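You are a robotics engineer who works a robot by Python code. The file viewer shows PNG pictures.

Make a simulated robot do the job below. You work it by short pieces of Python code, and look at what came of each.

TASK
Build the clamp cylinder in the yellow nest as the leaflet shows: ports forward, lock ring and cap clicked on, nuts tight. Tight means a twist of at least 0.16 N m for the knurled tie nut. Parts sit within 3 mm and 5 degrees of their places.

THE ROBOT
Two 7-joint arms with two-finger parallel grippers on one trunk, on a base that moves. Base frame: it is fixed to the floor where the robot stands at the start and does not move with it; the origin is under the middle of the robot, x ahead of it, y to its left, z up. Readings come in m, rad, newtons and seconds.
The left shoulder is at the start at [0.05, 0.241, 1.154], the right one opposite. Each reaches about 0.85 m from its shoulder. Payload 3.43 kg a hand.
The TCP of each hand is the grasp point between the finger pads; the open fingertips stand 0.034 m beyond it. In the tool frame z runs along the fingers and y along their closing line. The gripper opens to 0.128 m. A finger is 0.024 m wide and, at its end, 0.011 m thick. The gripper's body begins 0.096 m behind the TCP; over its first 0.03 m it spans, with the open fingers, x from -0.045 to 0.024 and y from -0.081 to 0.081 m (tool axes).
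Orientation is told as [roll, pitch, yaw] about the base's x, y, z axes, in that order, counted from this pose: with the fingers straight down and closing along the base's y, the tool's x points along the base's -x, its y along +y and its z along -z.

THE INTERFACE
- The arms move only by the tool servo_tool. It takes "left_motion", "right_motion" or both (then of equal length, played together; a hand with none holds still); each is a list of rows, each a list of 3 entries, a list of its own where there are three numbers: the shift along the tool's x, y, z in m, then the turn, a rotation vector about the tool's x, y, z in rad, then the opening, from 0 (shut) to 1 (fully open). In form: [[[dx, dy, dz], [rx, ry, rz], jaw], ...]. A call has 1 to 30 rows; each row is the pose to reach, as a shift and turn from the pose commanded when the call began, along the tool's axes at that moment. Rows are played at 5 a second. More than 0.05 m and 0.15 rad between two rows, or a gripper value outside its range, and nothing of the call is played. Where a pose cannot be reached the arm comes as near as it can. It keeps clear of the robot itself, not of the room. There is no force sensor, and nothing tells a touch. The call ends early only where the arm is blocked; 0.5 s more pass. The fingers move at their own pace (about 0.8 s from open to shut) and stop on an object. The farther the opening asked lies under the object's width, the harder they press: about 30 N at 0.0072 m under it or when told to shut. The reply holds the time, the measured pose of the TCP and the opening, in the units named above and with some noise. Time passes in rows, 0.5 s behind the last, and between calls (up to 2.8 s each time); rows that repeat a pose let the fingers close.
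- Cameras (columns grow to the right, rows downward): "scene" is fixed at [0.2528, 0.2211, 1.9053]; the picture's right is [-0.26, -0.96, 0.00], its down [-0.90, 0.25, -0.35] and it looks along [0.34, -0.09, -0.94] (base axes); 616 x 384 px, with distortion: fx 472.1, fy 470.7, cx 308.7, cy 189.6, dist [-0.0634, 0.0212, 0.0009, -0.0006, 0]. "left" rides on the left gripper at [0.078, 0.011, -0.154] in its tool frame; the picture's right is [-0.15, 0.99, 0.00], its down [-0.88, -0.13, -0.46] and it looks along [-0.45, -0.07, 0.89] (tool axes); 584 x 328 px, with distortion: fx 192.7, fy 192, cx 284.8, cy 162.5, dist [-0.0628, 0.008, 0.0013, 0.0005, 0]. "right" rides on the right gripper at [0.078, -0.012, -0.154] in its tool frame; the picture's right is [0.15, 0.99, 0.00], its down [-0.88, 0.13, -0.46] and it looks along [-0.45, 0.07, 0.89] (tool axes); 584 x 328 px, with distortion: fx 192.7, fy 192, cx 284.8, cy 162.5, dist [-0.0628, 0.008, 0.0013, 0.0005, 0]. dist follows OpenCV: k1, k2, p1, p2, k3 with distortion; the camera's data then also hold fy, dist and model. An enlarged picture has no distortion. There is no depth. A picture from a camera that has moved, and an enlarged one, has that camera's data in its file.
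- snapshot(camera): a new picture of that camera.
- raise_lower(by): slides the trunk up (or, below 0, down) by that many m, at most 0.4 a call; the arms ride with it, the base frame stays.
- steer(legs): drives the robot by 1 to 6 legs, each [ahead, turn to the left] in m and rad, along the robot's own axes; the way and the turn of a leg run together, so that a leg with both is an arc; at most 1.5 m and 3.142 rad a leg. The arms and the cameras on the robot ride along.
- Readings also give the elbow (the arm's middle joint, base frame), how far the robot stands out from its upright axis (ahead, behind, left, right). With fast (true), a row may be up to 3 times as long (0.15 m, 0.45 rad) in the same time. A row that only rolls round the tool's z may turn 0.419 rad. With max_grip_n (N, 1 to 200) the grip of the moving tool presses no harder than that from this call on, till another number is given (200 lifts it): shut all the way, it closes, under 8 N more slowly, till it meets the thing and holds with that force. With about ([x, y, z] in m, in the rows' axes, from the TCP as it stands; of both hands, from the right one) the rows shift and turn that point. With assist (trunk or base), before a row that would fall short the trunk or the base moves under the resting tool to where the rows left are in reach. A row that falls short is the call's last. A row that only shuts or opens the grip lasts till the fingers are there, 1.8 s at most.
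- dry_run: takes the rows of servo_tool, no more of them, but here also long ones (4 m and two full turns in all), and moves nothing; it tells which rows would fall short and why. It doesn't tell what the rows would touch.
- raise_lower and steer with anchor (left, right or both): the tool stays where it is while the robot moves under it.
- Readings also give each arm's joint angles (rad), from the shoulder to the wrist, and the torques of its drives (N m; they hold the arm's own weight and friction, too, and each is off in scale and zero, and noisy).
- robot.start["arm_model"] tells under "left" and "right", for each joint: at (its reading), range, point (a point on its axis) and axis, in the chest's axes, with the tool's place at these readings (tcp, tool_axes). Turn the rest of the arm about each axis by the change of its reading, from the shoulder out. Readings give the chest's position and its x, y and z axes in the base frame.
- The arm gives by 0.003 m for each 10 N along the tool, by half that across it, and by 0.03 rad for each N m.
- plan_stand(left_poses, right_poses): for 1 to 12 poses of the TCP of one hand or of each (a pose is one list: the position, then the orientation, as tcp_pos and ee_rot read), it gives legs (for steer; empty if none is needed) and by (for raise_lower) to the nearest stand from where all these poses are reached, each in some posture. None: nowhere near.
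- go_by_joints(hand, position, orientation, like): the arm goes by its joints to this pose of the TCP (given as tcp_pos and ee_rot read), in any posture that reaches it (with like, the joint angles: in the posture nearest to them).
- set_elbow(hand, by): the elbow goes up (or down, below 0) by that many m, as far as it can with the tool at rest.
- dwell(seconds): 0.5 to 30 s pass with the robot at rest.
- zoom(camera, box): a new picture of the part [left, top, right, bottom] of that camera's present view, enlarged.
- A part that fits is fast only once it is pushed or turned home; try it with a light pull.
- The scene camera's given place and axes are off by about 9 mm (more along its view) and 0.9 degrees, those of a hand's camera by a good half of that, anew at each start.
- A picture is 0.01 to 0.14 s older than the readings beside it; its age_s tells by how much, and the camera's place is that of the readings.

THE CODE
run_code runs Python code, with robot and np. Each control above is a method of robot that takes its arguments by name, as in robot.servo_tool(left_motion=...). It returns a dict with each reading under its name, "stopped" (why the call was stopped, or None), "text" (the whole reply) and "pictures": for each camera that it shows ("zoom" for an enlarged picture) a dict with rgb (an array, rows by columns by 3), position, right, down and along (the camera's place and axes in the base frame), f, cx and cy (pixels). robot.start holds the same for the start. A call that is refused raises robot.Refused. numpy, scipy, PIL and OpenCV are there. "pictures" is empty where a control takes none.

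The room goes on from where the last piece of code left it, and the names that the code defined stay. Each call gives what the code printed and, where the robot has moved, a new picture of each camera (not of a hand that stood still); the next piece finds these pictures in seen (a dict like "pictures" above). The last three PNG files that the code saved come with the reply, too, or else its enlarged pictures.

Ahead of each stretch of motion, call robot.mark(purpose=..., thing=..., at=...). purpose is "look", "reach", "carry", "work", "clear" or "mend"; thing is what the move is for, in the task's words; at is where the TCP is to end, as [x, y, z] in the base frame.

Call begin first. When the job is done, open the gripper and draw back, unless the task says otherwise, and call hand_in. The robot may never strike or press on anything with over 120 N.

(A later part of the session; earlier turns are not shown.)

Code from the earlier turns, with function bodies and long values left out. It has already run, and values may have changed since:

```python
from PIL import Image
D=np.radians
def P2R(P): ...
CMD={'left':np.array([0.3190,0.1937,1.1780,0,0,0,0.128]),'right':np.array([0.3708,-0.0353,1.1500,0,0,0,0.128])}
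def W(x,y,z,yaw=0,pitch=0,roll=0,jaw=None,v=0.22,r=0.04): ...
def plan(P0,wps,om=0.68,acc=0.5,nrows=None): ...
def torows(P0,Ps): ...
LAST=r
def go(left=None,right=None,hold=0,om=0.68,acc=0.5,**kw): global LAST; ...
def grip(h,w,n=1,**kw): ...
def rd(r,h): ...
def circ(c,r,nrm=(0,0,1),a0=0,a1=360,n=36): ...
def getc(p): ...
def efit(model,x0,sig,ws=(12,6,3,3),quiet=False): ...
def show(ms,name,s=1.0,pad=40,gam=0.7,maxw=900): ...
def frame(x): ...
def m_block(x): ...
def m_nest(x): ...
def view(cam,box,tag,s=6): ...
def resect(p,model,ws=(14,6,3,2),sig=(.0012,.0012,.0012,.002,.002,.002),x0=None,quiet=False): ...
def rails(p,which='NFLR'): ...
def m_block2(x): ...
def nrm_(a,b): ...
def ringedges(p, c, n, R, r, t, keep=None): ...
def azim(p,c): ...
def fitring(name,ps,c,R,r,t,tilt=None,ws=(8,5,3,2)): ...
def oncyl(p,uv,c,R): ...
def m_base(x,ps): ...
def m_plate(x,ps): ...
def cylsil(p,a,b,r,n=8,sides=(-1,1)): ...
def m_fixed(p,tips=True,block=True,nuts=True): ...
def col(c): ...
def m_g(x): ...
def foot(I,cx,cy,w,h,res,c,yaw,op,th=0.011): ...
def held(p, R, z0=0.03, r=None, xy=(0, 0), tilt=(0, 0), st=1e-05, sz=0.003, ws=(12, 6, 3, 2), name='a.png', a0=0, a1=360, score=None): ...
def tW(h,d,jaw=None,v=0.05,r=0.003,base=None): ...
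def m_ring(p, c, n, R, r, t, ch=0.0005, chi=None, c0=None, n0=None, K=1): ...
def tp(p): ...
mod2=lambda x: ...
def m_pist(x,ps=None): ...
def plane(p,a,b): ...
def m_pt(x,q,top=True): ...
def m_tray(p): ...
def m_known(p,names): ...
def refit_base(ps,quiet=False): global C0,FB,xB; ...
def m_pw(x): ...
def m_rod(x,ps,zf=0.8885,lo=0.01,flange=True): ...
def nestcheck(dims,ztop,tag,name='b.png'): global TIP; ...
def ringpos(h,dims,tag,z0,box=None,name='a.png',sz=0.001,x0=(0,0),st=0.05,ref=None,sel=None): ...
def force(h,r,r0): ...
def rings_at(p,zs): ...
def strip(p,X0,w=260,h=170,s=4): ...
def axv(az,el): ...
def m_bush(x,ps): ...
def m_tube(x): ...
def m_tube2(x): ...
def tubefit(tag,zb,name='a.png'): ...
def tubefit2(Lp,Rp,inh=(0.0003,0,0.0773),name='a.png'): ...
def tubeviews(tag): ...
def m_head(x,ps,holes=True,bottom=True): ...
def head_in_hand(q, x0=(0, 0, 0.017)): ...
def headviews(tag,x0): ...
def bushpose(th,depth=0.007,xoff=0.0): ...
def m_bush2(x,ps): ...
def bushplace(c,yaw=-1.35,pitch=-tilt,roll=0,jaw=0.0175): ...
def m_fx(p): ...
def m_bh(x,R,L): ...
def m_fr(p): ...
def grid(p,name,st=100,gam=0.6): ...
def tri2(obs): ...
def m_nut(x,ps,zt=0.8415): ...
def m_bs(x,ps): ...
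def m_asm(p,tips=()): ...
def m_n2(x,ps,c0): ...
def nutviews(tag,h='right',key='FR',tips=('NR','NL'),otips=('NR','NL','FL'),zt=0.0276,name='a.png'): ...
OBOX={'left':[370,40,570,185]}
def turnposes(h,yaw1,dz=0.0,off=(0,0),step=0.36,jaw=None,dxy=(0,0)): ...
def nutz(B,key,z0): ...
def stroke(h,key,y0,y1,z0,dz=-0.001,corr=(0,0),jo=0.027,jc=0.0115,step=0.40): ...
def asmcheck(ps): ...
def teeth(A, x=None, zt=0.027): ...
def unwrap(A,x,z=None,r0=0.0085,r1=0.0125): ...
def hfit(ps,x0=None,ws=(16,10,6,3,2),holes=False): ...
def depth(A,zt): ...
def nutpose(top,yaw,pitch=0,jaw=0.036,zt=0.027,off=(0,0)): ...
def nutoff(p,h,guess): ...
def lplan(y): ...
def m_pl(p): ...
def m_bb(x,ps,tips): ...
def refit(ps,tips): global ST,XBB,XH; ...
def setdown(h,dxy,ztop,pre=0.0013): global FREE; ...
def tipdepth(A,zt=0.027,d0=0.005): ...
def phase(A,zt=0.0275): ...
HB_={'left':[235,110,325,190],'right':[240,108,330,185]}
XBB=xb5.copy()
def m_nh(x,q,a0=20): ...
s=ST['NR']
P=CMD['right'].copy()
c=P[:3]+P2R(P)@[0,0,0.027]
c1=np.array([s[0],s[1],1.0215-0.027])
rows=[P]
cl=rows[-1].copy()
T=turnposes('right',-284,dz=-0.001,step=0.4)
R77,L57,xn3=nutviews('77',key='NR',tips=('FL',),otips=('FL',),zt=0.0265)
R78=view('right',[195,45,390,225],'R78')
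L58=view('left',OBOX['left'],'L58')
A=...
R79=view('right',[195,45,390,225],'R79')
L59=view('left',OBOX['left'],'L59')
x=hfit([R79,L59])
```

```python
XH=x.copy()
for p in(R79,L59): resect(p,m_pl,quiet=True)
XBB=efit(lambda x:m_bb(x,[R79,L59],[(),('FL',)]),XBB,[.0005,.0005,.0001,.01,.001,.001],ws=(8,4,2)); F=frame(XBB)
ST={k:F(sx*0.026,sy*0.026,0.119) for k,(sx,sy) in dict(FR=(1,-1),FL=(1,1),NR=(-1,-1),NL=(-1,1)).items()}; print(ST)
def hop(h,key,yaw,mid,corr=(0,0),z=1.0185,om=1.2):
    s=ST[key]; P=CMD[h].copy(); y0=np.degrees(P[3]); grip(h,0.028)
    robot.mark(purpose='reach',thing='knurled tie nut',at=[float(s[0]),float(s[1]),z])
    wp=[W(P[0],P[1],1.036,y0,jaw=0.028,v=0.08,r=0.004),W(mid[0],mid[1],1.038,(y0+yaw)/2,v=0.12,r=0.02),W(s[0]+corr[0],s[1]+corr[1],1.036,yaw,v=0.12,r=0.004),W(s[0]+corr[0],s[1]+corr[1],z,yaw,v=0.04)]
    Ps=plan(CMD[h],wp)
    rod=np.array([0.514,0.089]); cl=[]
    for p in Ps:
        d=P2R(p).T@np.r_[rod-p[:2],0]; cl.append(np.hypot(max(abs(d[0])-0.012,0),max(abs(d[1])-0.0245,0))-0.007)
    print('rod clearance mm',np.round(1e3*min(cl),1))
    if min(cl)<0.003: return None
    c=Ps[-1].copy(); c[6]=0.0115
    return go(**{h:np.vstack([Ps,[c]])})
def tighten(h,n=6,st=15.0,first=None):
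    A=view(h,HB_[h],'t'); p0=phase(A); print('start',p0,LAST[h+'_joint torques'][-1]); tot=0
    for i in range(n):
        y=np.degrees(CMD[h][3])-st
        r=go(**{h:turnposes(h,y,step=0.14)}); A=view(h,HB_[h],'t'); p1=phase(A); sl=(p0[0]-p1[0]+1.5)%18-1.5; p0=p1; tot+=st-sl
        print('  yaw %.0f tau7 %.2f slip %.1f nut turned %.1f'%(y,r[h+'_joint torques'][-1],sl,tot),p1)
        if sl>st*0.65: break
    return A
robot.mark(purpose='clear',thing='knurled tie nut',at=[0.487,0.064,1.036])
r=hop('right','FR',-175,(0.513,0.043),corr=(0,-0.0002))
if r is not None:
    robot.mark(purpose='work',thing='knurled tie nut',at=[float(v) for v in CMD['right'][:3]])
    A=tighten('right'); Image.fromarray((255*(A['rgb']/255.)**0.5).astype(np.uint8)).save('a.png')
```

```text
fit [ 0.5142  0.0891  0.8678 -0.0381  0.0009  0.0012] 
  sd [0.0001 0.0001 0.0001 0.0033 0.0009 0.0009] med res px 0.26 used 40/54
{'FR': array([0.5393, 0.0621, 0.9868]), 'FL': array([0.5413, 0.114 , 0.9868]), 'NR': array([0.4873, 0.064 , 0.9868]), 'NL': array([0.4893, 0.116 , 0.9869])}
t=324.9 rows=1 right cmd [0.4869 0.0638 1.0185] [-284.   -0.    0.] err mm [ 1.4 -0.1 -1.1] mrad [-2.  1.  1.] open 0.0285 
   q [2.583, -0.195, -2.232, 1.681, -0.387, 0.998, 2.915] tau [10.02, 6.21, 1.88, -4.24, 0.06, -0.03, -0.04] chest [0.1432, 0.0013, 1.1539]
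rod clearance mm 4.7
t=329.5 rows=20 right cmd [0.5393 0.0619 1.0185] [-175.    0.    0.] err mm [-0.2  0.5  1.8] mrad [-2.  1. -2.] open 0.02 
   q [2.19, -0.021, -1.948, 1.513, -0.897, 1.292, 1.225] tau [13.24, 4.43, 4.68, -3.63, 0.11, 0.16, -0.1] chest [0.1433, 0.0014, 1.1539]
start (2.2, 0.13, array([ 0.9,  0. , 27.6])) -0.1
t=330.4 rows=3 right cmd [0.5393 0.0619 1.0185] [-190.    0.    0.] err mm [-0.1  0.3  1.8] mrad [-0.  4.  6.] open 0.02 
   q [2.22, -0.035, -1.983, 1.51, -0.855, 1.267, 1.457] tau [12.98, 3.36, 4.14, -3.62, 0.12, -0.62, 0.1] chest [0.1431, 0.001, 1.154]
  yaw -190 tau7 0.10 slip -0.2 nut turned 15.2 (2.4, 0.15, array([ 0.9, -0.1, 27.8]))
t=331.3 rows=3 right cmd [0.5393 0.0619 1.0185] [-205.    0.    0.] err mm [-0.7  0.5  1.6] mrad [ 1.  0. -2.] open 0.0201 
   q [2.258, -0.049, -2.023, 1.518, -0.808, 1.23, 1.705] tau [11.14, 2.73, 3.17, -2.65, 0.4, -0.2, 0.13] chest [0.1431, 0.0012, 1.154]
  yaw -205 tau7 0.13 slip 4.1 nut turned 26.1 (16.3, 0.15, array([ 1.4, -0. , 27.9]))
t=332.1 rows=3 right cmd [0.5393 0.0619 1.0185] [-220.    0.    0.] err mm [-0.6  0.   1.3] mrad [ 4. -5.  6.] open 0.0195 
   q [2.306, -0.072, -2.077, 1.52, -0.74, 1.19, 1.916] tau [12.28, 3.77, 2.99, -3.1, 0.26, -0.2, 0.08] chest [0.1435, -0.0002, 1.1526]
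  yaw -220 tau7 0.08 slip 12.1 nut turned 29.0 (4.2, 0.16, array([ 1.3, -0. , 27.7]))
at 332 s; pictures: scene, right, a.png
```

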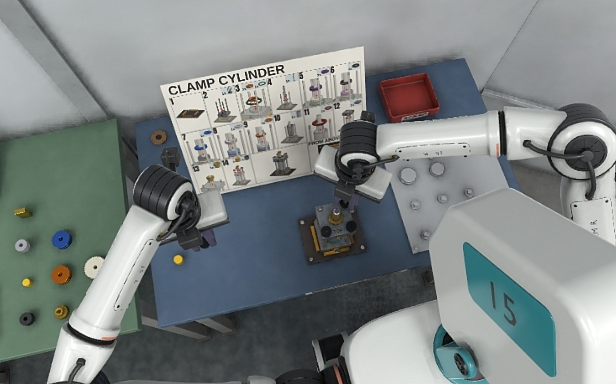

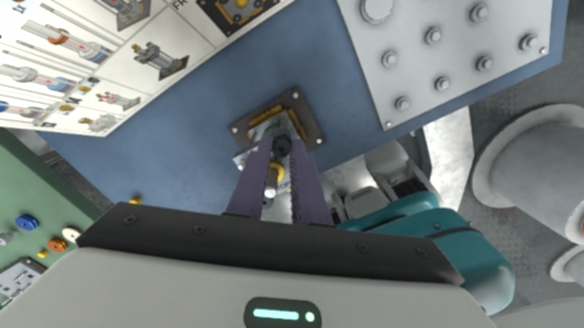

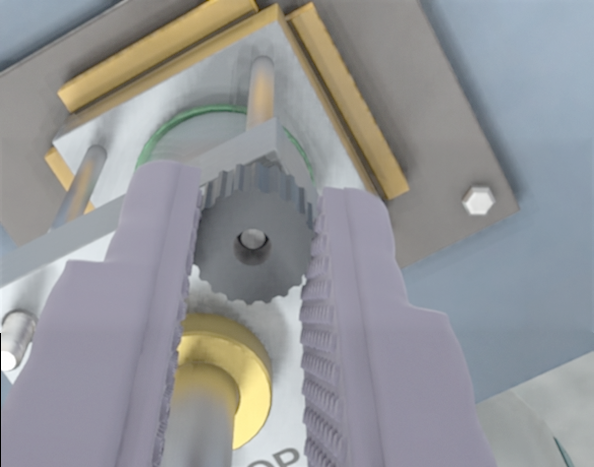

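```python
def tighten(h,n=8,st=10.0,goal=0.27):
    sg,b=(1,-0.02) if h=='right' else (-1,-0.04)
    A=view(h,HB_[h],'t'); p0=phase(A); print('start',p0,LAST[h+'_joint torques'][-1],LAST[h+'_opening']); tot=0
    import io,contextlib
    for i in range(n):
        y=np.degrees(CMD[h][3])-st
        with contextlib.redirect_stdout(io.StringIO()): r=go(**{h:turnposes(h,y,step=0.14)})
        A=view(h,HB_[h],'t'); p1=phase(A); sl=(p0[0]-p1[0]+2)%18-2; p0=p1; tot+=st-sl; tq=sg*(r[h+'_joint torques'][-1]-b)
        print('  t %.1f yaw %.0f torque %.2f open %.4f yawerr %.0f mrad slip %.1f nut turned %.1f'%(r['t'],y,tq,r[h+'_opening'],1e3*((r[h+'_ee_rot'][2]-CMD[h][3]+np.pi)%(2*np.pi)-np.pi),sl,tot),p1[2],r['stopped'])
        if tq>=goal or r['stopped']: break
    return A
A=tighten('right',n=5)
```

```text
start (4.1, 0.16, array([ 1.3, -0. , 27.7])) 0.08 0.0195
  t 332.9 yaw -230 torque 0.22 open 0.0194 yawerr 9 mrad slip 2.6 nut turned 7.4 [ 1.5 -0.1 27.8] None
  t 333.7 yaw -240 torque 0.25 open 0.0195 yawerr 9 mrad slip 1.9 nut turned 15.5 [ 1.4  0.1 27.8] None
  t 334.7 yaw -250 torque 0.24 open 0.0196 yawerr 1 mrad slip 5.7 nut turned 19.8 [ 0.8  0.  27.7] None
  t 335.5 yaw -260 torque 0.14 open 0.0200 yawerr 2 mrad slip 9.3 nut turned 20.5 [ 0.9  0.1 27.7] None
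  t 336.3 yaw -270 torque 0.00 open 0.0194 yawerr 2 mrad slip 11.2 nut turned 19.3 [ 0.6 -0.2 27.7] None
at 336 s; pictures: scene, right, 2102_zoom.png, 2104_zoom.png, 2105_zoom.png
```

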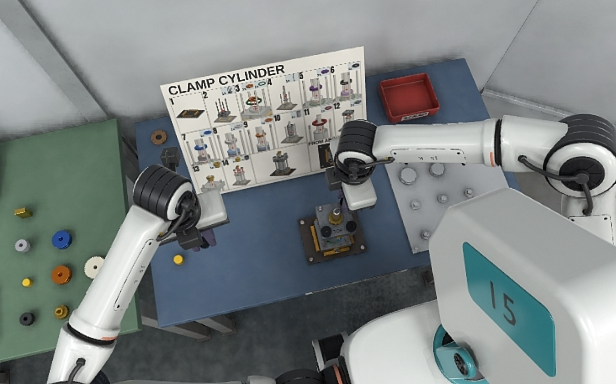

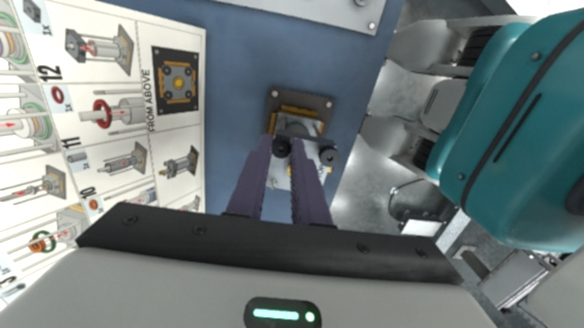

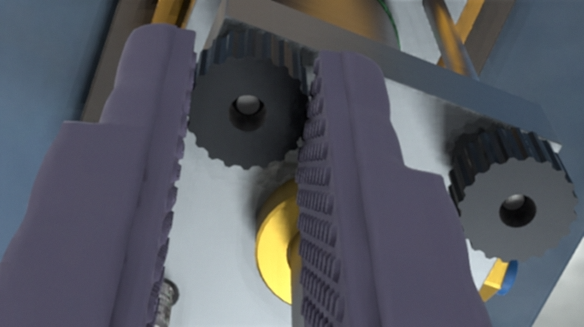

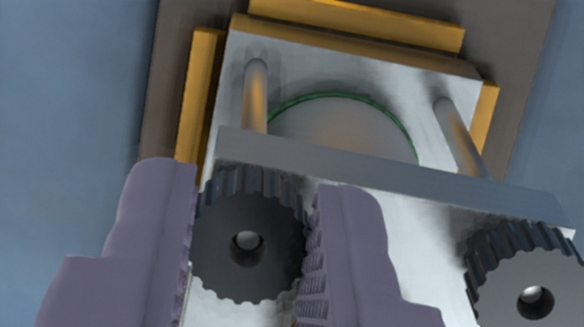

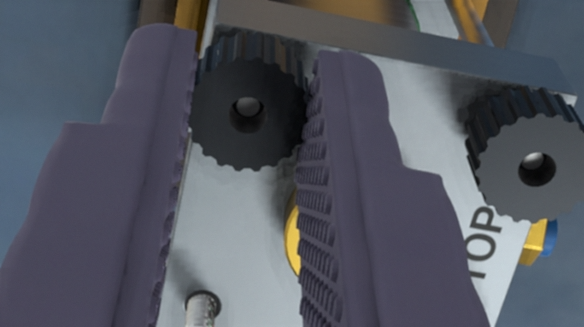

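```python
robot.mark(purpose='clear',thing='knurled tie nut',at=[0.52,-0.16,1.08])
grip('right',0.028); P=CMD['right'].copy()
s=ST['FL']; zh=1.0076+0.0278
Pr=plan(CMD['right'],[W(P[0],P[1]-0.0005,1.045,-270,jaw=0.028,v=0.12,r=0.008),W(0.535,0.0,1.07,-255,jaw=0.034,r=0.04),W(0.52,-0.16,1.08,-185)])
def lplan(y): return plan(CMD['left'],[W(0.535,0.19,1.062,y-22,r=0.04),W(s[0],s[1]+0.0003,zh+0.012,y-2,v=0.12,r=0.008),W(s[0],s[1]+0.0003,zh,y,v=0.035)])
for y0,y1 in((290,-80),(286,-76),(290,-70),(280,-70)):
    Pl=lplan(y0); test=np.vstack([Pl]+[[[s[0],s[1],1.018,D(y),0,0,0.0115]] for y in(y0,180,90,0,-50,y1)]); t=robot.dry_run(left_motion=torows(CMD['left'],test))['text']; print(y0,y1,t)
    if t.startswith('every'): break
YL0,YL1=y0,y1
Pl=np.vstack([[CMD['left']]*3,Pl]); n=max(len(Pl),len(Pr))
print('least gap between TCPs',min(np.linalg.norm(Pl[min(i,len(Pl)-1),:2]-Pr[min(i,len(Pr)-1),:2]) for i in range(n)), len(Pl),len(Pr))
print(robot.dry_run(right_motion=torows(CMD['right'],Pr))['text'])
```

```text
t=337.0 rows=1 right cmd [0.5393 0.0619 1.0185] [-270.    0.    0.] err mm [ 0.3 -1.   1.8] mrad [-3. -0.  2.] open 0.0284 
   q [2.428, -0.155, -2.225, 1.515, -0.527, 1.107, 2.656] tau [12.1, 5.63, 2.85, -4.57, 0.08, -0.01, -0.05] chest [0.1436, -0.0001, 1.1526]
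290 -80 left hand would fall short: row 15, 16, 17, 18, 19, 20, 21, 22, 23 (row 15: the arm would meet the other arm; short by 0.013 m and 0.052 rad; the last pose is in reach with the trunk moved by -0.25 m; with assist the robot looks for a place from which the rows are in reach)
286 -76 left hand would fall short: row 14, 15, 16, 17, 18, 19, 20, 21, 22 (row 14: the arm would meet the other arm; short by 0.011 m and 0.052 rad; the last pose is in reach with the trunk moved by -0.3 m; with assist the robot looks for a place from which the rows are in reach)
290 -70 left hand would fall short: row 15, 16, 17, 18, 19, 20, 21, 22, 23 (row 15: the arm would meet the other arm; short by 0.013 m and 0.052 rad; the last pose is in reach with the trunk moved by -0.3 m; with assist the robot looks for a place from which the rows are in reach)
280 -70 left hand would fall short: row 13, 14, 15, 16, 17, 18, 19, 20, 21 (row 13: the arm would meet the other arm; short by 0.012 m and 0.052 rad; the last pose is in reach with the trunk moved by -0.3 m; with assist the robot looks for a place from which the rows are in reach)
least gap between TCPs 0.2751531727376887 18 14
every row is in reach
at 337 s; pictures: scene, right
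```

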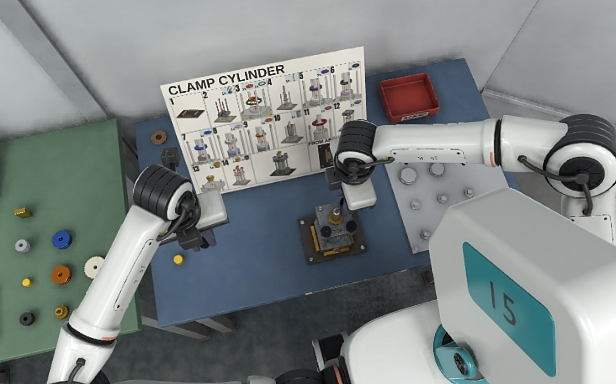

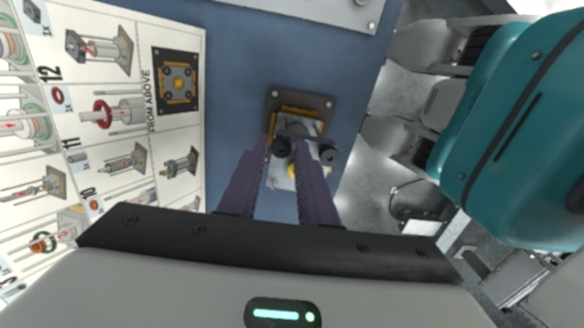

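```python
def pad(P,n): return np.vstack([P]+[P[-1:]]*(n-len(P)))
for y0,y1 in((290,-80),(290,-70),(286,-76),(280,-70)):
    Pl=np.vstack([[CMD['left']]*2,lplan(y0)]); test=np.vstack([Pl]+[[[s[0],s[1],1.018,D(y),0,0,0.0115]] for y in(y0,180,90,0,-50,y1)])
    t=robot.dry_run(left_motion=torows(CMD['left'],test),right_motion=torows(CMD['right'],pad(Pr,len(test))))['text']; print(y0,y1,t)
    if t.startswith('every'): break
if t.startswith('every'):
    YL0,YL1=y0,y1
    robot.mark(purpose='carry',thing='knurled tie nut',at=[float(s[0]),float(s[1]),1.021])
    r=go(left=Pl,right=Pr,hold=1)
    OBOX['right']=[25,45,205,175]
    L60=view('left',[185,45,380,225],'L60'); R80=view('right',OBOX['right'],'R80')
    Image.fromarray(L60['rgb']).save('a.png'); Image.fromarray(R80['rgb']).save('b.png')
```

```text
290 -80 left hand would fall short: row 25 (row 25: joint 6, 7 at its end (1 is at the shoulder); short by 0.001 m and 0.14 rad; the last pose is in reach with the trunk moved by -0.25 m; with assist the robot looks for a place from which the rows are in reach)
290 -70 every row is in reach
t=341.4 rows=20 left cmd [0.5413 0.1143 1.0354] [290.   0.   0.] err mm [-1.8 -1.2  0.5] mrad [-2. -1.  3.] open 0.02 
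   q [2.416, 0.443, -2.194, 1.899, -0.88, 1.223, 3.007] tau [11.35, -0.71, 5.28, -4.0, -0.04, 0.01, -0.01] chest [0.1441, 0.0006, 1.1532]
t=341.4 rows=20 right cmd [ 0.52 -0.16  1.08] [-185.    0.    0.] err mm [-0.3  0.  -2. ] mrad [ 1. -1.  2.] open 0.0335 
   q [2.45, 0.654, -2.077, 1.962, -0.916, 1.429, 1.166] tau [11.19, -1.52, 4.73, -2.96, 0.07, -0.05, -0.01] chest [0.1441, 0.0006, 1.1532]
at 341 s; pictures: scene, right, left, a.png, b.png
```

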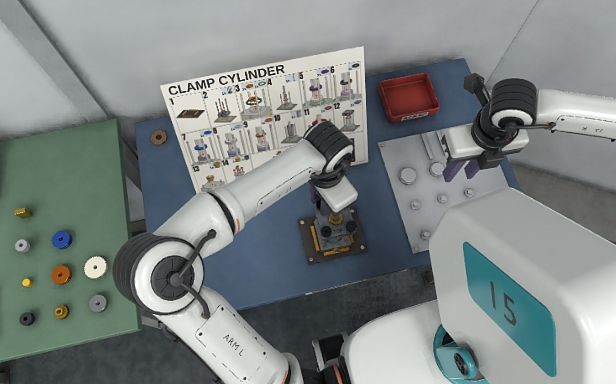

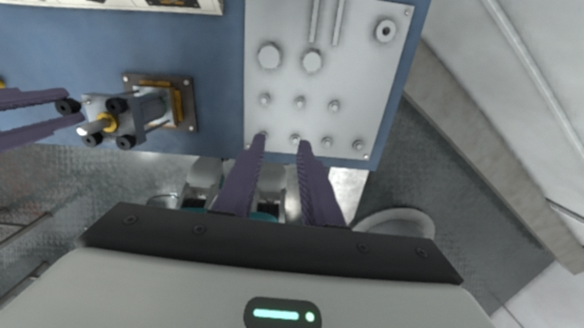

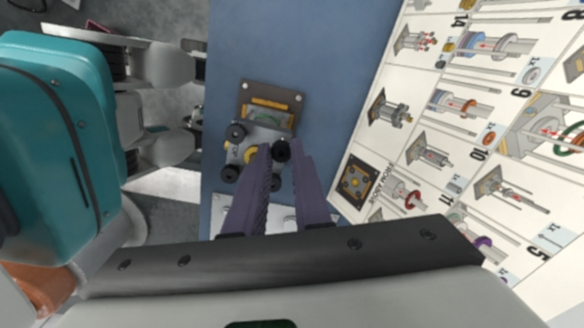

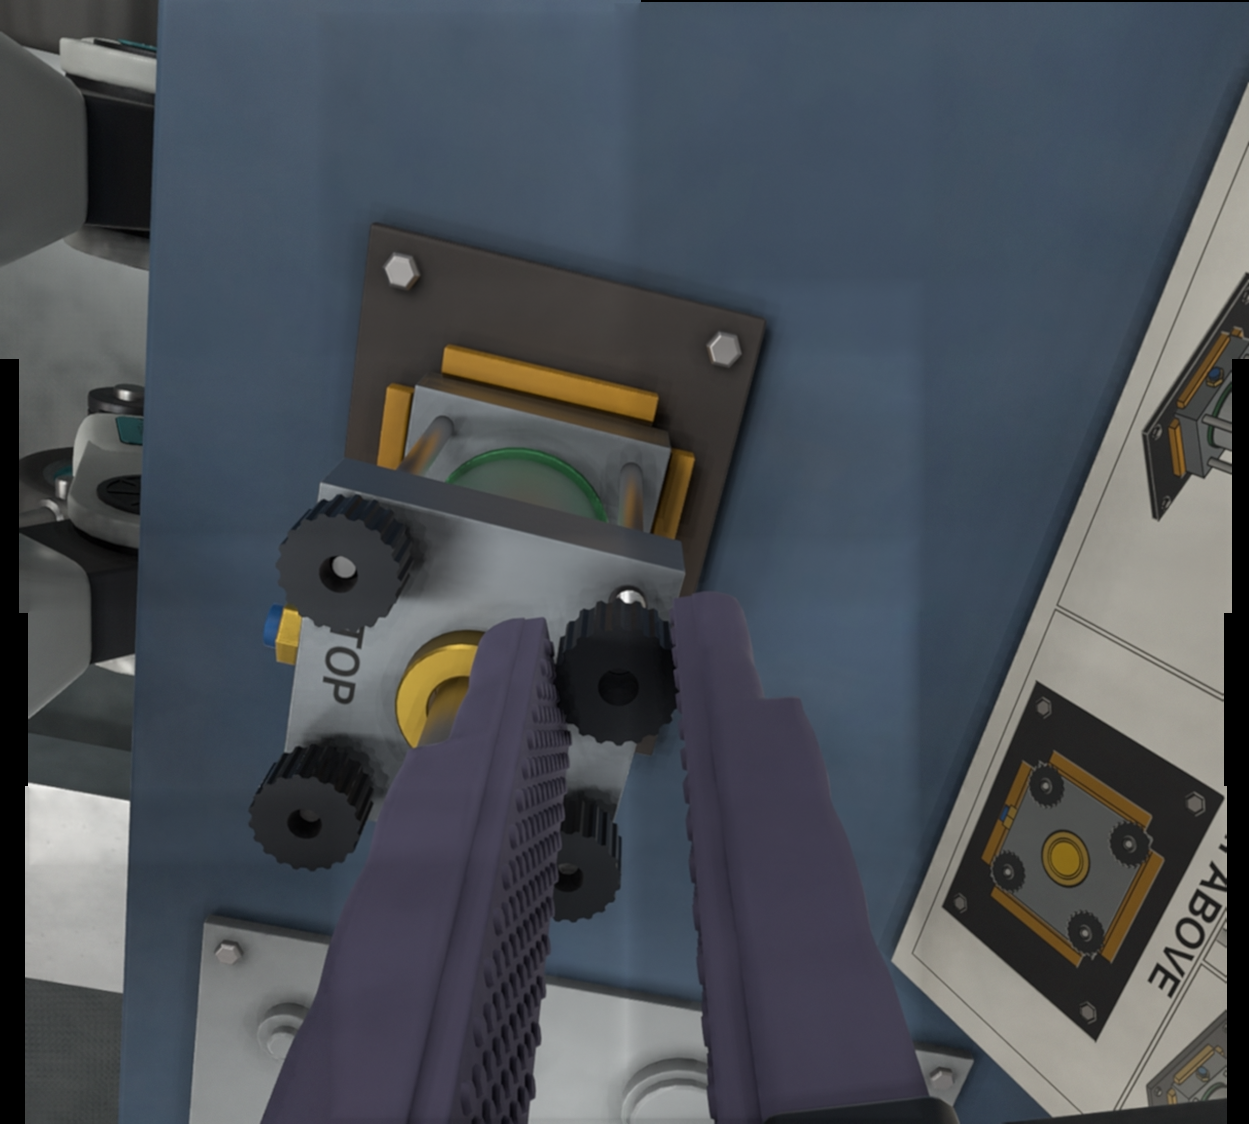

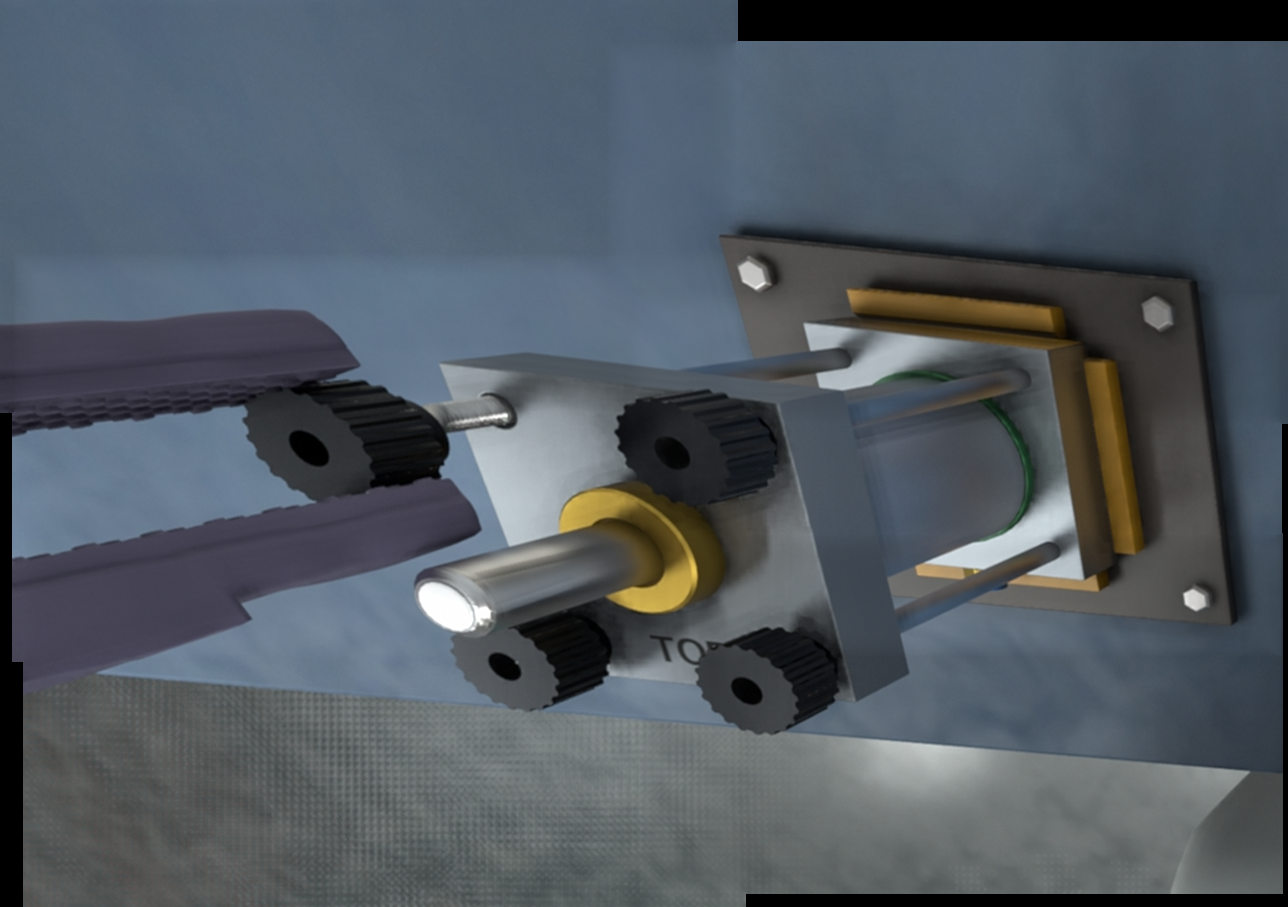

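```python
SG=dict(FR=(1,-1),FL=(1,1),NR=(-1,-1),NL=(-1,1))
def m_all(x,ps,nuts):
    F=frame(x[:6]); M=m_bb(x[:6],ps,[()]*len(ps)); n=F(0,0,1)-F(0,0,0)
    for p,kk in zip(ps,nuts):
        az=azim(p,[0.514,0.089,0.99])
        for k in kk:
            c=F(SG[k][0]*0.026,SG[k][1]*0.026,x[6]); M+=[(p,circ(c,0.0032,n,n=14)),(p,circ(c,0.0105,n,az+110,az+250,n=14))]
    return M
def refit2(ps,nuts,name='b.png'):
    global XBB,ST,XH
    for p in ps: resect(p,m_pl)
    x=efit(lambda x:m_all(x,ps,nuts),[*XBB,0.1233],[.0005,.0005,.0001,.01,.002,.002,.0005],ws=(8,4,2)); XBB=x[:6]; F=frame(XBB)
    ST={k:F(sx*0.026,sy*0.026,0.119) for k,(sx,sy) in SG.items()}; print({k:np.round(v,4) for k,v in ST.items()})
    XH=hfit(ps,ws=(8,4,2))
    if name: show(m_all(x,ps,nuts)+m_head(XH,ps,holes=False),name,s=1.6)
refit2([L60,R80],[('NL','NR'),('NL','NR','FR')])
pt,Rt=L60['tool']; c0=pt+Rt@[0,0,0.027]
xn4=efit(lambda x:m_n2(x,[L60,R80],c0),[*c0,0,0],[.001,.001,.001,.02,.02],ws=(10,6,3,2)); print('in tool',Rt.T@(xn4[:3]-pt),'off stud mm',1e3*(xn4[:3]-ST['FL']),np.degrees(xn4[3:]))
show(m_n2(xn4,[L60,R80],c0),'a.png',s=4,pad=30,gam=0.45)
```

```text
L60 true-cmd mm [-1.45 -1.9  -0.46] mrad [-2.8  0.4  0.7] true-read [ 0.3 -0.7 -1. ]
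R80 true-cmd mm [-0.92  0.63 -0.3 ] mrad [ 1.6 -1.4  1.3] true-read [-0.6  0.6  1.7]
fit [ 0.514   0.0892  0.8678 -0.0399 -0.0003  0.0008  0.1232] 
  sd [0.0001 0.0001 0.0001 0.0017 0.0009 0.001  0.0001] med res px 0.19 used 99/182
{'FR': array([0.539 , 0.0622, 0.9868]), 'FL': array([0.5411, 0.1142, 0.9868]), 'NR': array([0.4871, 0.0643, 0.9869]), 'NL': array([0.4892, 0.1163, 0.9868])}
fit [ 0.5137  0.0895  0.9718 -0.0488 -0.0026 -0.0012  0.0196  0.0037  0.0104] 
  sd [0.0001 0.0001 0.0001 0.0026 0.0029 0.0054 0.     0.0001 0.0001] med res px 0.15 used 79/142
head moved mm [ 0.01  0.16 -0.03] yaw,roll,pitch deg [-0.09 -0.09  0.05]
fit [ 0.5397  0.1133  1.0096 -0.0088  0.0018] 
  sd [0.0001 0.0001 0.0001 0.0123 0.0152] med res px 0.38 used 30/88
in tool [0.0009 0.0002 0.0253] off stud mm [-1.3995 -0.9322 22.8405] [-0.5066  0.103 ]
at 341 s; pictures: b.png, a.png
```

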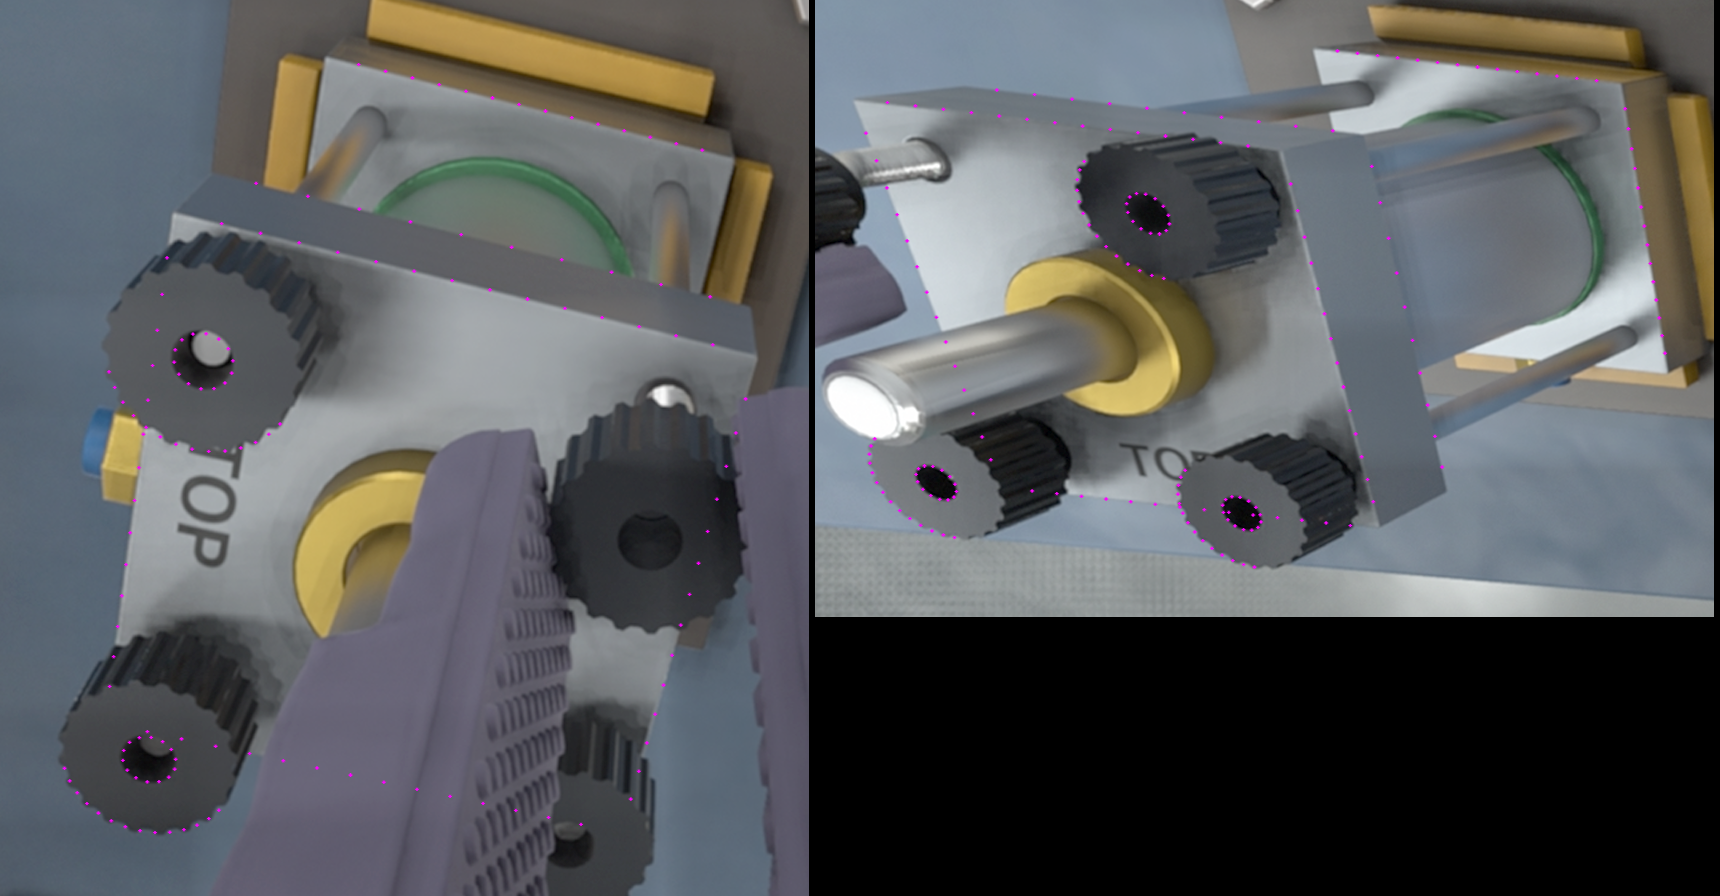

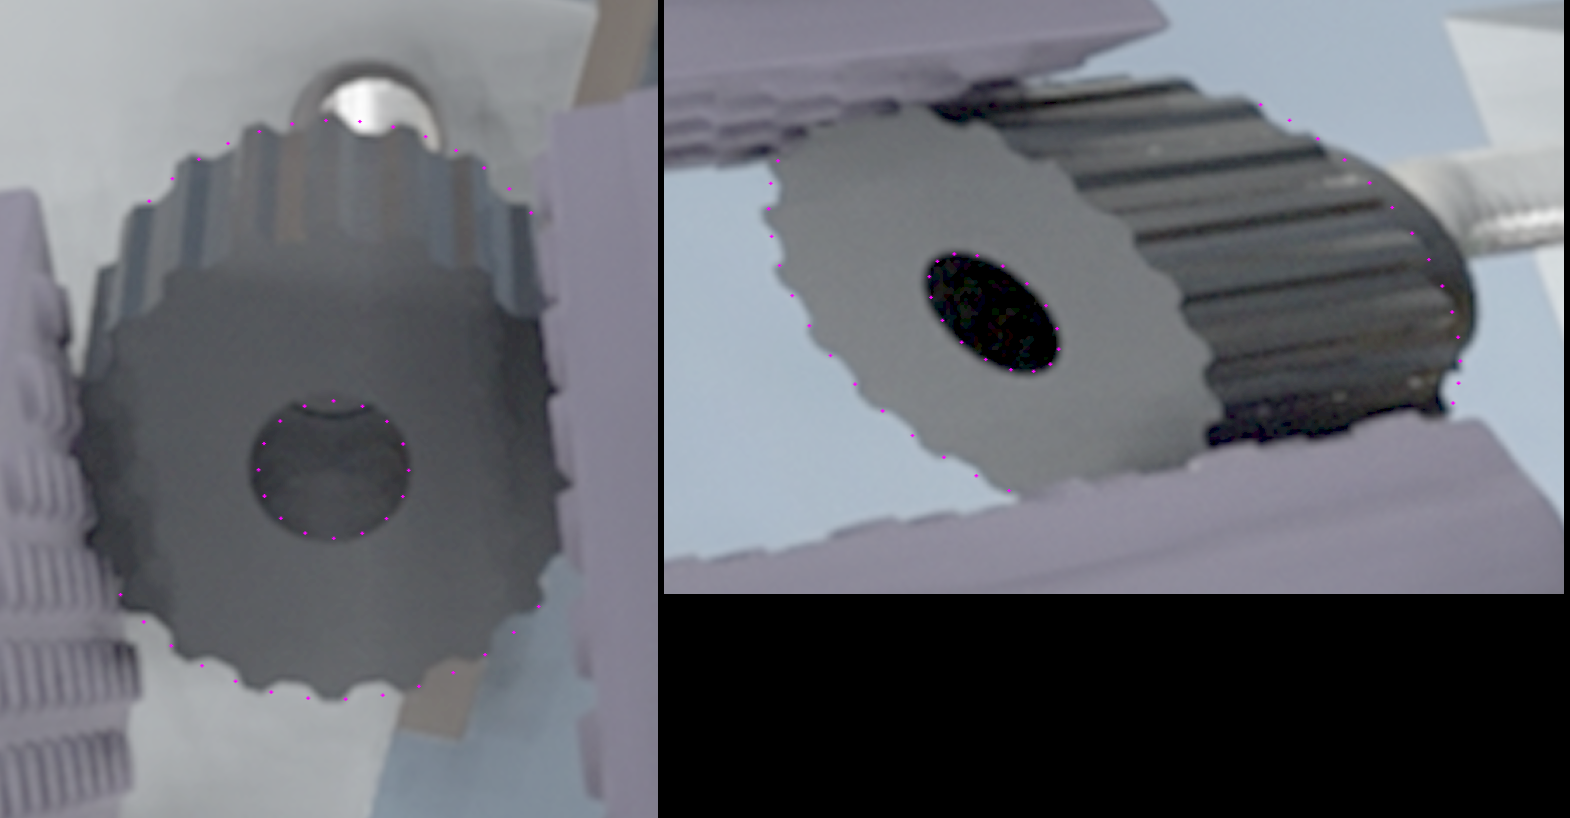

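```python
ok=setdown('left',(0.0009,0.0005),1.0096)
s=ST['FL']
if ok:
    robot.mark(purpose='work',thing='knurled tie nut',at=[float(s[0]),float(s[1]),1.018])
    A=view('left',HB_['left'],'t'); print(phase(A,0.0255),tipdepth(A,0.0255,0.0083))
    c=CMD['left'][:2]+(P2R(CMD['left'])@[0.0008,0,0])[:2]
    r=go(left=turnposes('left',-69,dz=-0.0008,off=(0.0008,0.0),step=0.4,dxy=tuple(s[:2]+[0.0004,0.0004]-c)))
    L61,R81,xn4=nutviews('81',h='left',key='FL',tips=(),otips=(),zt=0.0255); print(tipdepth(L61,0.0255,0.0073))
```

```text
t=342.5 rows=4 left cmd [0.5422 0.1148 1.0276] [290.   0.   0.] err mm [ 0.2 -1.9  0. ] mrad [-1.  2.  3.] open 0.02 
   q [2.4, 0.44, -2.203, 1.901, -0.894, 1.21, 3.009] tau [10.88, -1.27, 4.95, -4.26, -0.12, -0.1, 0.0] chest [0.1441, 0.0006, 1.1532]
[ 1.2287 -0.7887 -1.9977]
t=343.4 rows=3 left cmd [0.5422 0.1148 1.0198] [290.   0.   0.] err mm [ 0.4 -1.3  1.5] mrad [-2. -1.  1.] open 0.02 
   q [2.391, 0.44, -2.211, 1.911, -0.906, 1.192, 3.016] tau [10.9, -1.46, 4.48, -4.44, -0.34, -0.08, 0.0] chest [0.1438, 0.0005, 1.1532]
[ 2.1039 -0.2605 -2.7363]
(0.9, 0.12, array([ 0.8,  0.2, 25.7])) 8.0
t=347.3 rows=17 left cmd [0.5418 0.1138 1.019 ] [-69.   0.   0.] err mm [-0.5 -0.  -0.4] mrad [-1.  2. -3.] open 0.02 
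   q [1.798, 0.597, -1.506, 1.915, -1.326, 1.686, -3.011] tau [12.28, -1.46, 6.92, -2.2, -0.25, 0.19, -0.08] chest [0.1427, -0.0005, 1.1539]
A81 true-cmd mm [-0.52 -0.29  0.32] mrad [-1.1  0.4 -3.3] true-read [-0.  -0.3  0.7]
nut top 0.9939 in tool [ 0.97  0.31 25.45] off stud mm [0.11 0.35 7.07] tilt [-0.3  0.1]
6.84
at 347 s; pictures: scene, left, a.png
```

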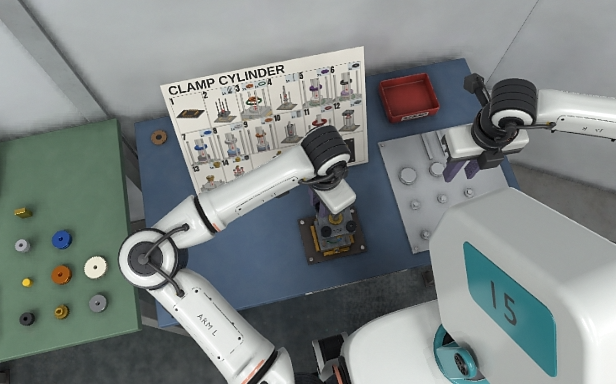

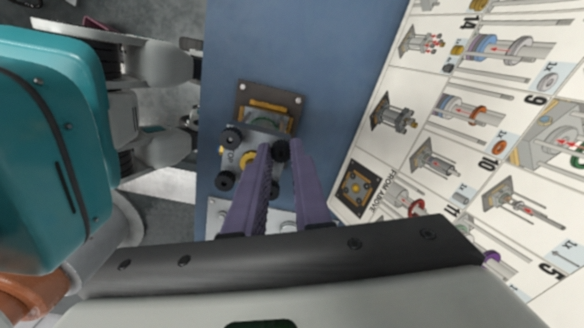

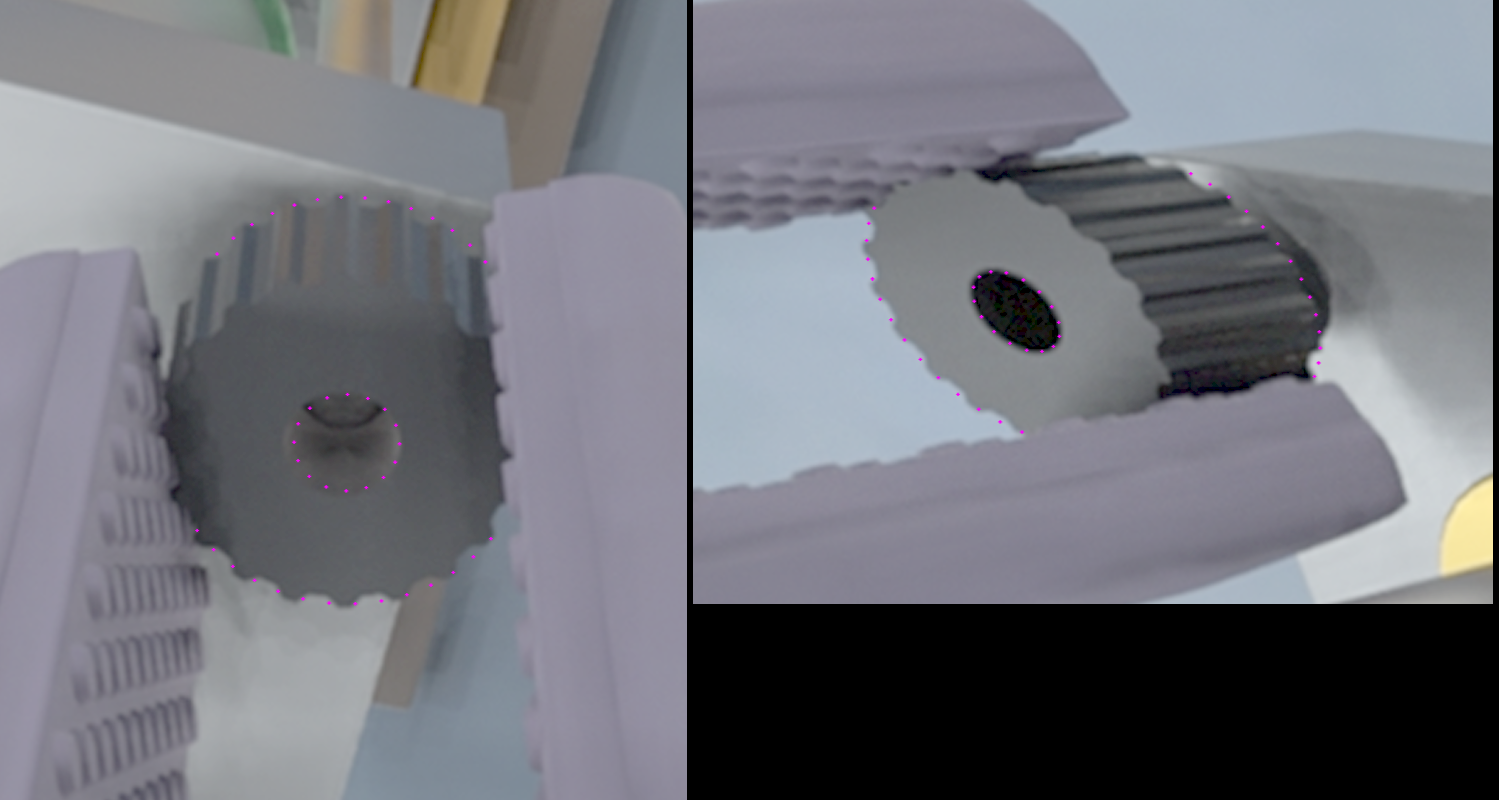

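```python
for i in range(3):
    r=stroke('left','FL',286,-67,1.0195,corr=(0.0003,0.0003))
    if r['stopped']: break
    A=view('left',HB_['left'],'t'); print('depth',tipdepth(A,0.0255+0.001*i,0.0065-0.001*i))
if not r['stopped']:
    stroke('left','FL',95,None,1.0178,corr=(0.0003,0.0003))
    A=view('left',HB_['left'],'t'); print(phase(A))
    r=go(left=turnposes('left',60,step=0.25))
    A=tighten('left',n=7,st=11.0,goal=0.34)
Image.fromarray((255*(A['rgb']/255.)**0.5).astype(np.uint8)).save('a.png')
```

```text
t=352.6 rows=19 left cmd [0.5414 0.1145 1.0195] [286.   0.   0.] err mm [-0.2 -0.3 -0.4] mrad [-2. -2.  2.] open 0.0197 
   q [2.372, 0.456, -2.187, 1.92, -0.934, 1.204, 2.967] tau [11.07, -1.77, 5.59, -3.11, 0.45, -0.02, 0.03] chest [0.1438, 0.0006, 1.1539]
t=356.5 rows=17 left cmd [0.5414 0.1145 1.0185] [-67.   0.   0.] err mm [-0.6 -1.7 -0.5] mrad [-1. -0. -1.] open 0.0196 
   q [1.792, 0.599, -1.504, 1.92, -1.332, 1.686, -2.971] tau [11.75, -2.33, 7.03, -2.01, 0.18, -0.46, -0.09] chest [0.1434, 0.0006, 1.1557]
depth 6.87
t=361.2 rows=19 left cmd [0.5414 0.1145 1.0195] [286.   0.   0.] err mm [-0.4 -0.7 -1.3] mrad [1. 0. 6.] open 0.0194 
   q [2.372, 0.454, -2.189, 1.916, -0.93, 1.206, 2.967] tau [11.02, -1.54, 5.12, -3.78, -0.03, 0.04, 0.0] chest [0.144, 0.0013, 1.1542]
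t=365.1 rows=17 left cmd [0.5414 0.1145 1.0185] [-67.   0.   0.] err mm [ 0.1  0.1 -0.6] mrad [ 1.  4. -4.] open 0.0194 
   q [1.789, 0.597, -1.499, 1.916, -1.333, 1.693, -2.972] tau [11.76, -1.17, 6.79, -1.88, -0.03, 0.07, -0.06] chest [0.1437, -0.0002, 1.1547]
depth 5.57
t=369.8 rows=19 left cmd [0.5414 0.1145 1.0195] [286.   0.   0.] err mm [-2.   0.7 -0.1] mrad [-3. -2.  3.] open 0.0195 
   q [2.372, 0.457, -2.182, 1.916, -0.934, 1.213, 2.967] tau [11.14, -1.73, 5.17, -3.51, 0.13, -0.04, 0.02] chest [0.1449, -0.0002, 1.1525]
t=373.6 rows=17 left cmd [0.5414 0.1145 1.0185] [-67.   0.   0.] err mm [ 0.4 -0.2  0.7] mrad [-3.  5. -2.] open 0.0194 
   q [1.772, 0.599, -1.482, 1.913, -1.34, 1.7, -2.974] tau [12.65, -0.57, 7.12, -3.07, -0.86, 0.23, -0.07] chest [0.1438, -0.0006, 1.1556]
depth 4.52
t=377.1 rows=11 left cmd [0.5414 0.1145 1.0178] [95.  0.  0.] err mm [-0.3  1.1  0.6] mrad [ 2. -3.  4.] open 0.02 
   q [1.986, 0.59, -1.726, 1.918, -1.223, 1.532, -0.183] tau [12.03, -1.11, 6.35, -2.71, -0.37, -0.06, -0.06] chest [0.1445, -0.0001, 1.1522]
(17.9, 0.15, array([ 0.2, -0.2, 27.7]))
t=378.3 rows=4 left cmd [0.5414 0.1145 1.0178] [60.  0.  0.] err mm [-0.2  1.2  0.5] mrad [-1. -4.  6.] open 0.0199 
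   q [1.937, 0.597, -1.67, 1.922, -1.253, 1.569, -0.78] tau [11.55, -0.97, 6.78, -2.47, -0.1, 0.06, -0.16] chest [0.1432, 0.0008, 1.1531]
start (13.2, 0.15, array([ 0.2, -0.4, 27.7])) -0.16 0.0199
  t 379.2 yaw 49 torque 0.15 open 0.0191 yawerr 5 mrad slip 10.7 nut turned 0.3 [-0.1 -0.4 27.4] None
  t 380.0 yaw 38 torque 0.24 open 0.0191 yawerr 10 mrad slip 2.6 nut turned 8.7 [-0.2 -0.3 27.6] None
  t 381.0 yaw 27 torque 0.29 open 0.0192 yawerr 9 mrad slip 3.1 nut turned 16.6 [-0.1 -0.1 27.6] None
  t 382.0 yaw 16 torque 0.22 open 0.0199 yawerr 8 mrad slip 11.2 nut turned 16.4 [-0.3 -0.3 27.7] None
  t 382.9 yaw 5 torque 0.06 open 0.0198 yawerr 3 mrad slip 11.0 nut turned 16.4 [-0.2 -0.3 27.6] None
  t 383.9 yaw -6 torque 0.22 open 0.0189 yawerr 10 mrad slip 10.8 nut turned 16.6 [ 0.3 -0.3 27.7] None
  t 384.9 yaw -17 torque 0.18 open 0.0198 yawerr 7 mrad slip 9.6 nut turned 18.0 [-0.1 -0.1 27.7] None
at 385 s; pictures: scene, left, a.png
```

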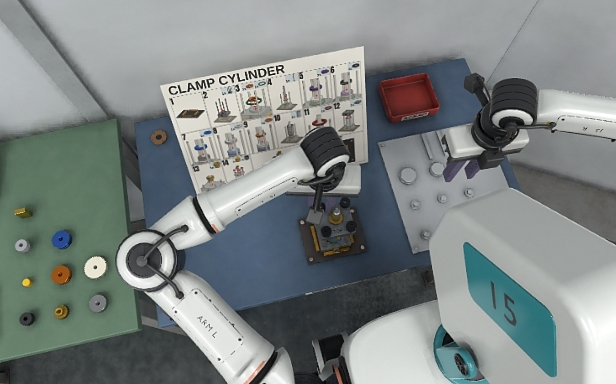

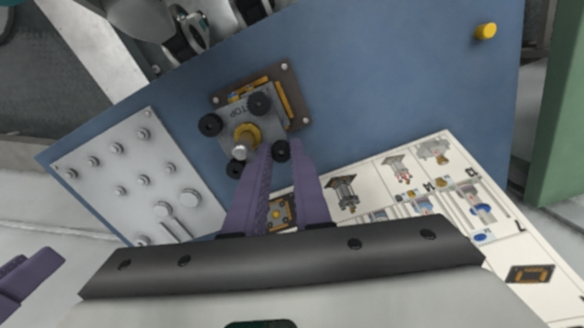

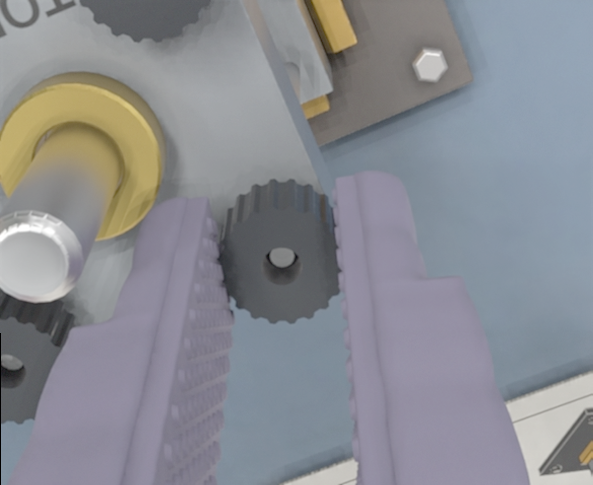

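```python
def tighten(h,n=8,st=11.0):
    sg,b=(1,-0.02) if h=='right' else (-1,-0.04)
    A=view(h,HB_[h],'t'); p0=phase(A); print('start',p0,LAST[h+'_joint torques'][-1],LAST[h+'_opening']); tot=0; idle=0; best=0
    import io,contextlib
    for i in range(n):
        y=np.degrees(CMD[h][3])-st
        with contextlib.redirect_stdout(io.StringIO()): r=go(**{h:turnposes(h,y,step=0.14)})
        A=view(h,HB_[h],'t'); p1=phase(A); sl=(p0[0]-p1[0]+2)%18-2; p0=p1; tot+=st-sl; tq=sg*(r[h+'_joint torques'][-1]-b); best=max(best,tq)
        idle=idle+sl if st-sl<3 else 0
        print('  t %.1f yaw %.0f torque %.2f open %.4f yawerr %.0f mrad slip %.1f nut turned %.1f'%(r['t'],y,tq,r[h+'_opening'],1e3*((r[h+'_ee_rot'][2]-CMD[h][3]+np.pi)%(2*np.pi)-np.pi),sl,tot),p1[2],r['stopped'])
        if (best>=0.23 and sl>7) or idle>=30 or r['stopped']: break
    return A
robot.mark(purpose='clear',thing='knurled tie nut',at=[0.541,0.114,1.036])
r=hop('left','NL',60,(0.516,0.137),corr=(0.0003,0.0003),z=1.0175)
if r is not None:
    robot.mark(purpose='work',thing='knurled tie nut',at=[float(v) for v in CMD['left'][:3]])
    A=tighten('left'); Image.fromarray((255*(A['rgb']/255.)**0.5).astype(np.uint8)).save('a.png')
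```

```text
t=385.7 rows=1 left cmd [0.5414 0.1145 1.0178] [-17.   0.   0.] err mm [-0.5 -0.2 -1.3] mrad [-3. -2.  3.] open 0.028 
   q [1.838, 0.604, -1.559, 1.922, -1.307, 1.646, -2.107] tau [12.01, -0.63, 6.6, -2.04, 0.02, 0.0, -0.05] chest [0.1432, -0.0002, 1.1538]
rod clearance mm 3.2
t=389.6 rows=16 left cmd [0.4895 0.1166 1.0175] [60.  0.  0.] err mm [-0.4  0.   0.4] mrad [-1.  4. -1.] open 0.02 
   q [1.986, 0.644, -1.665, 2.105, -1.203, 1.539, -0.658] tau [10.9, -1.5, 6.17, -2.65, -0.2, -0.12, 0.02] chest [0.1431, -0.0005, 1.1537]
start (10.9, 0.14, array([ 0.9, -0.3, 27.7])) 0.02 0.02
  t 390.8 yaw 49 torque 0.22 open 0.0190 yawerr 7 mrad slip 9.8 nut turned 1.2 [ 0.9 -0.3 27.7] None
  t 391.7 yaw 38 torque 0.28 open 0.0195 yawerr 8 mrad slip 8.4 nut turned 3.8 [ 0.8 -0.2 27.6] None
at 392 s; pictures: scene, left, a.png
```

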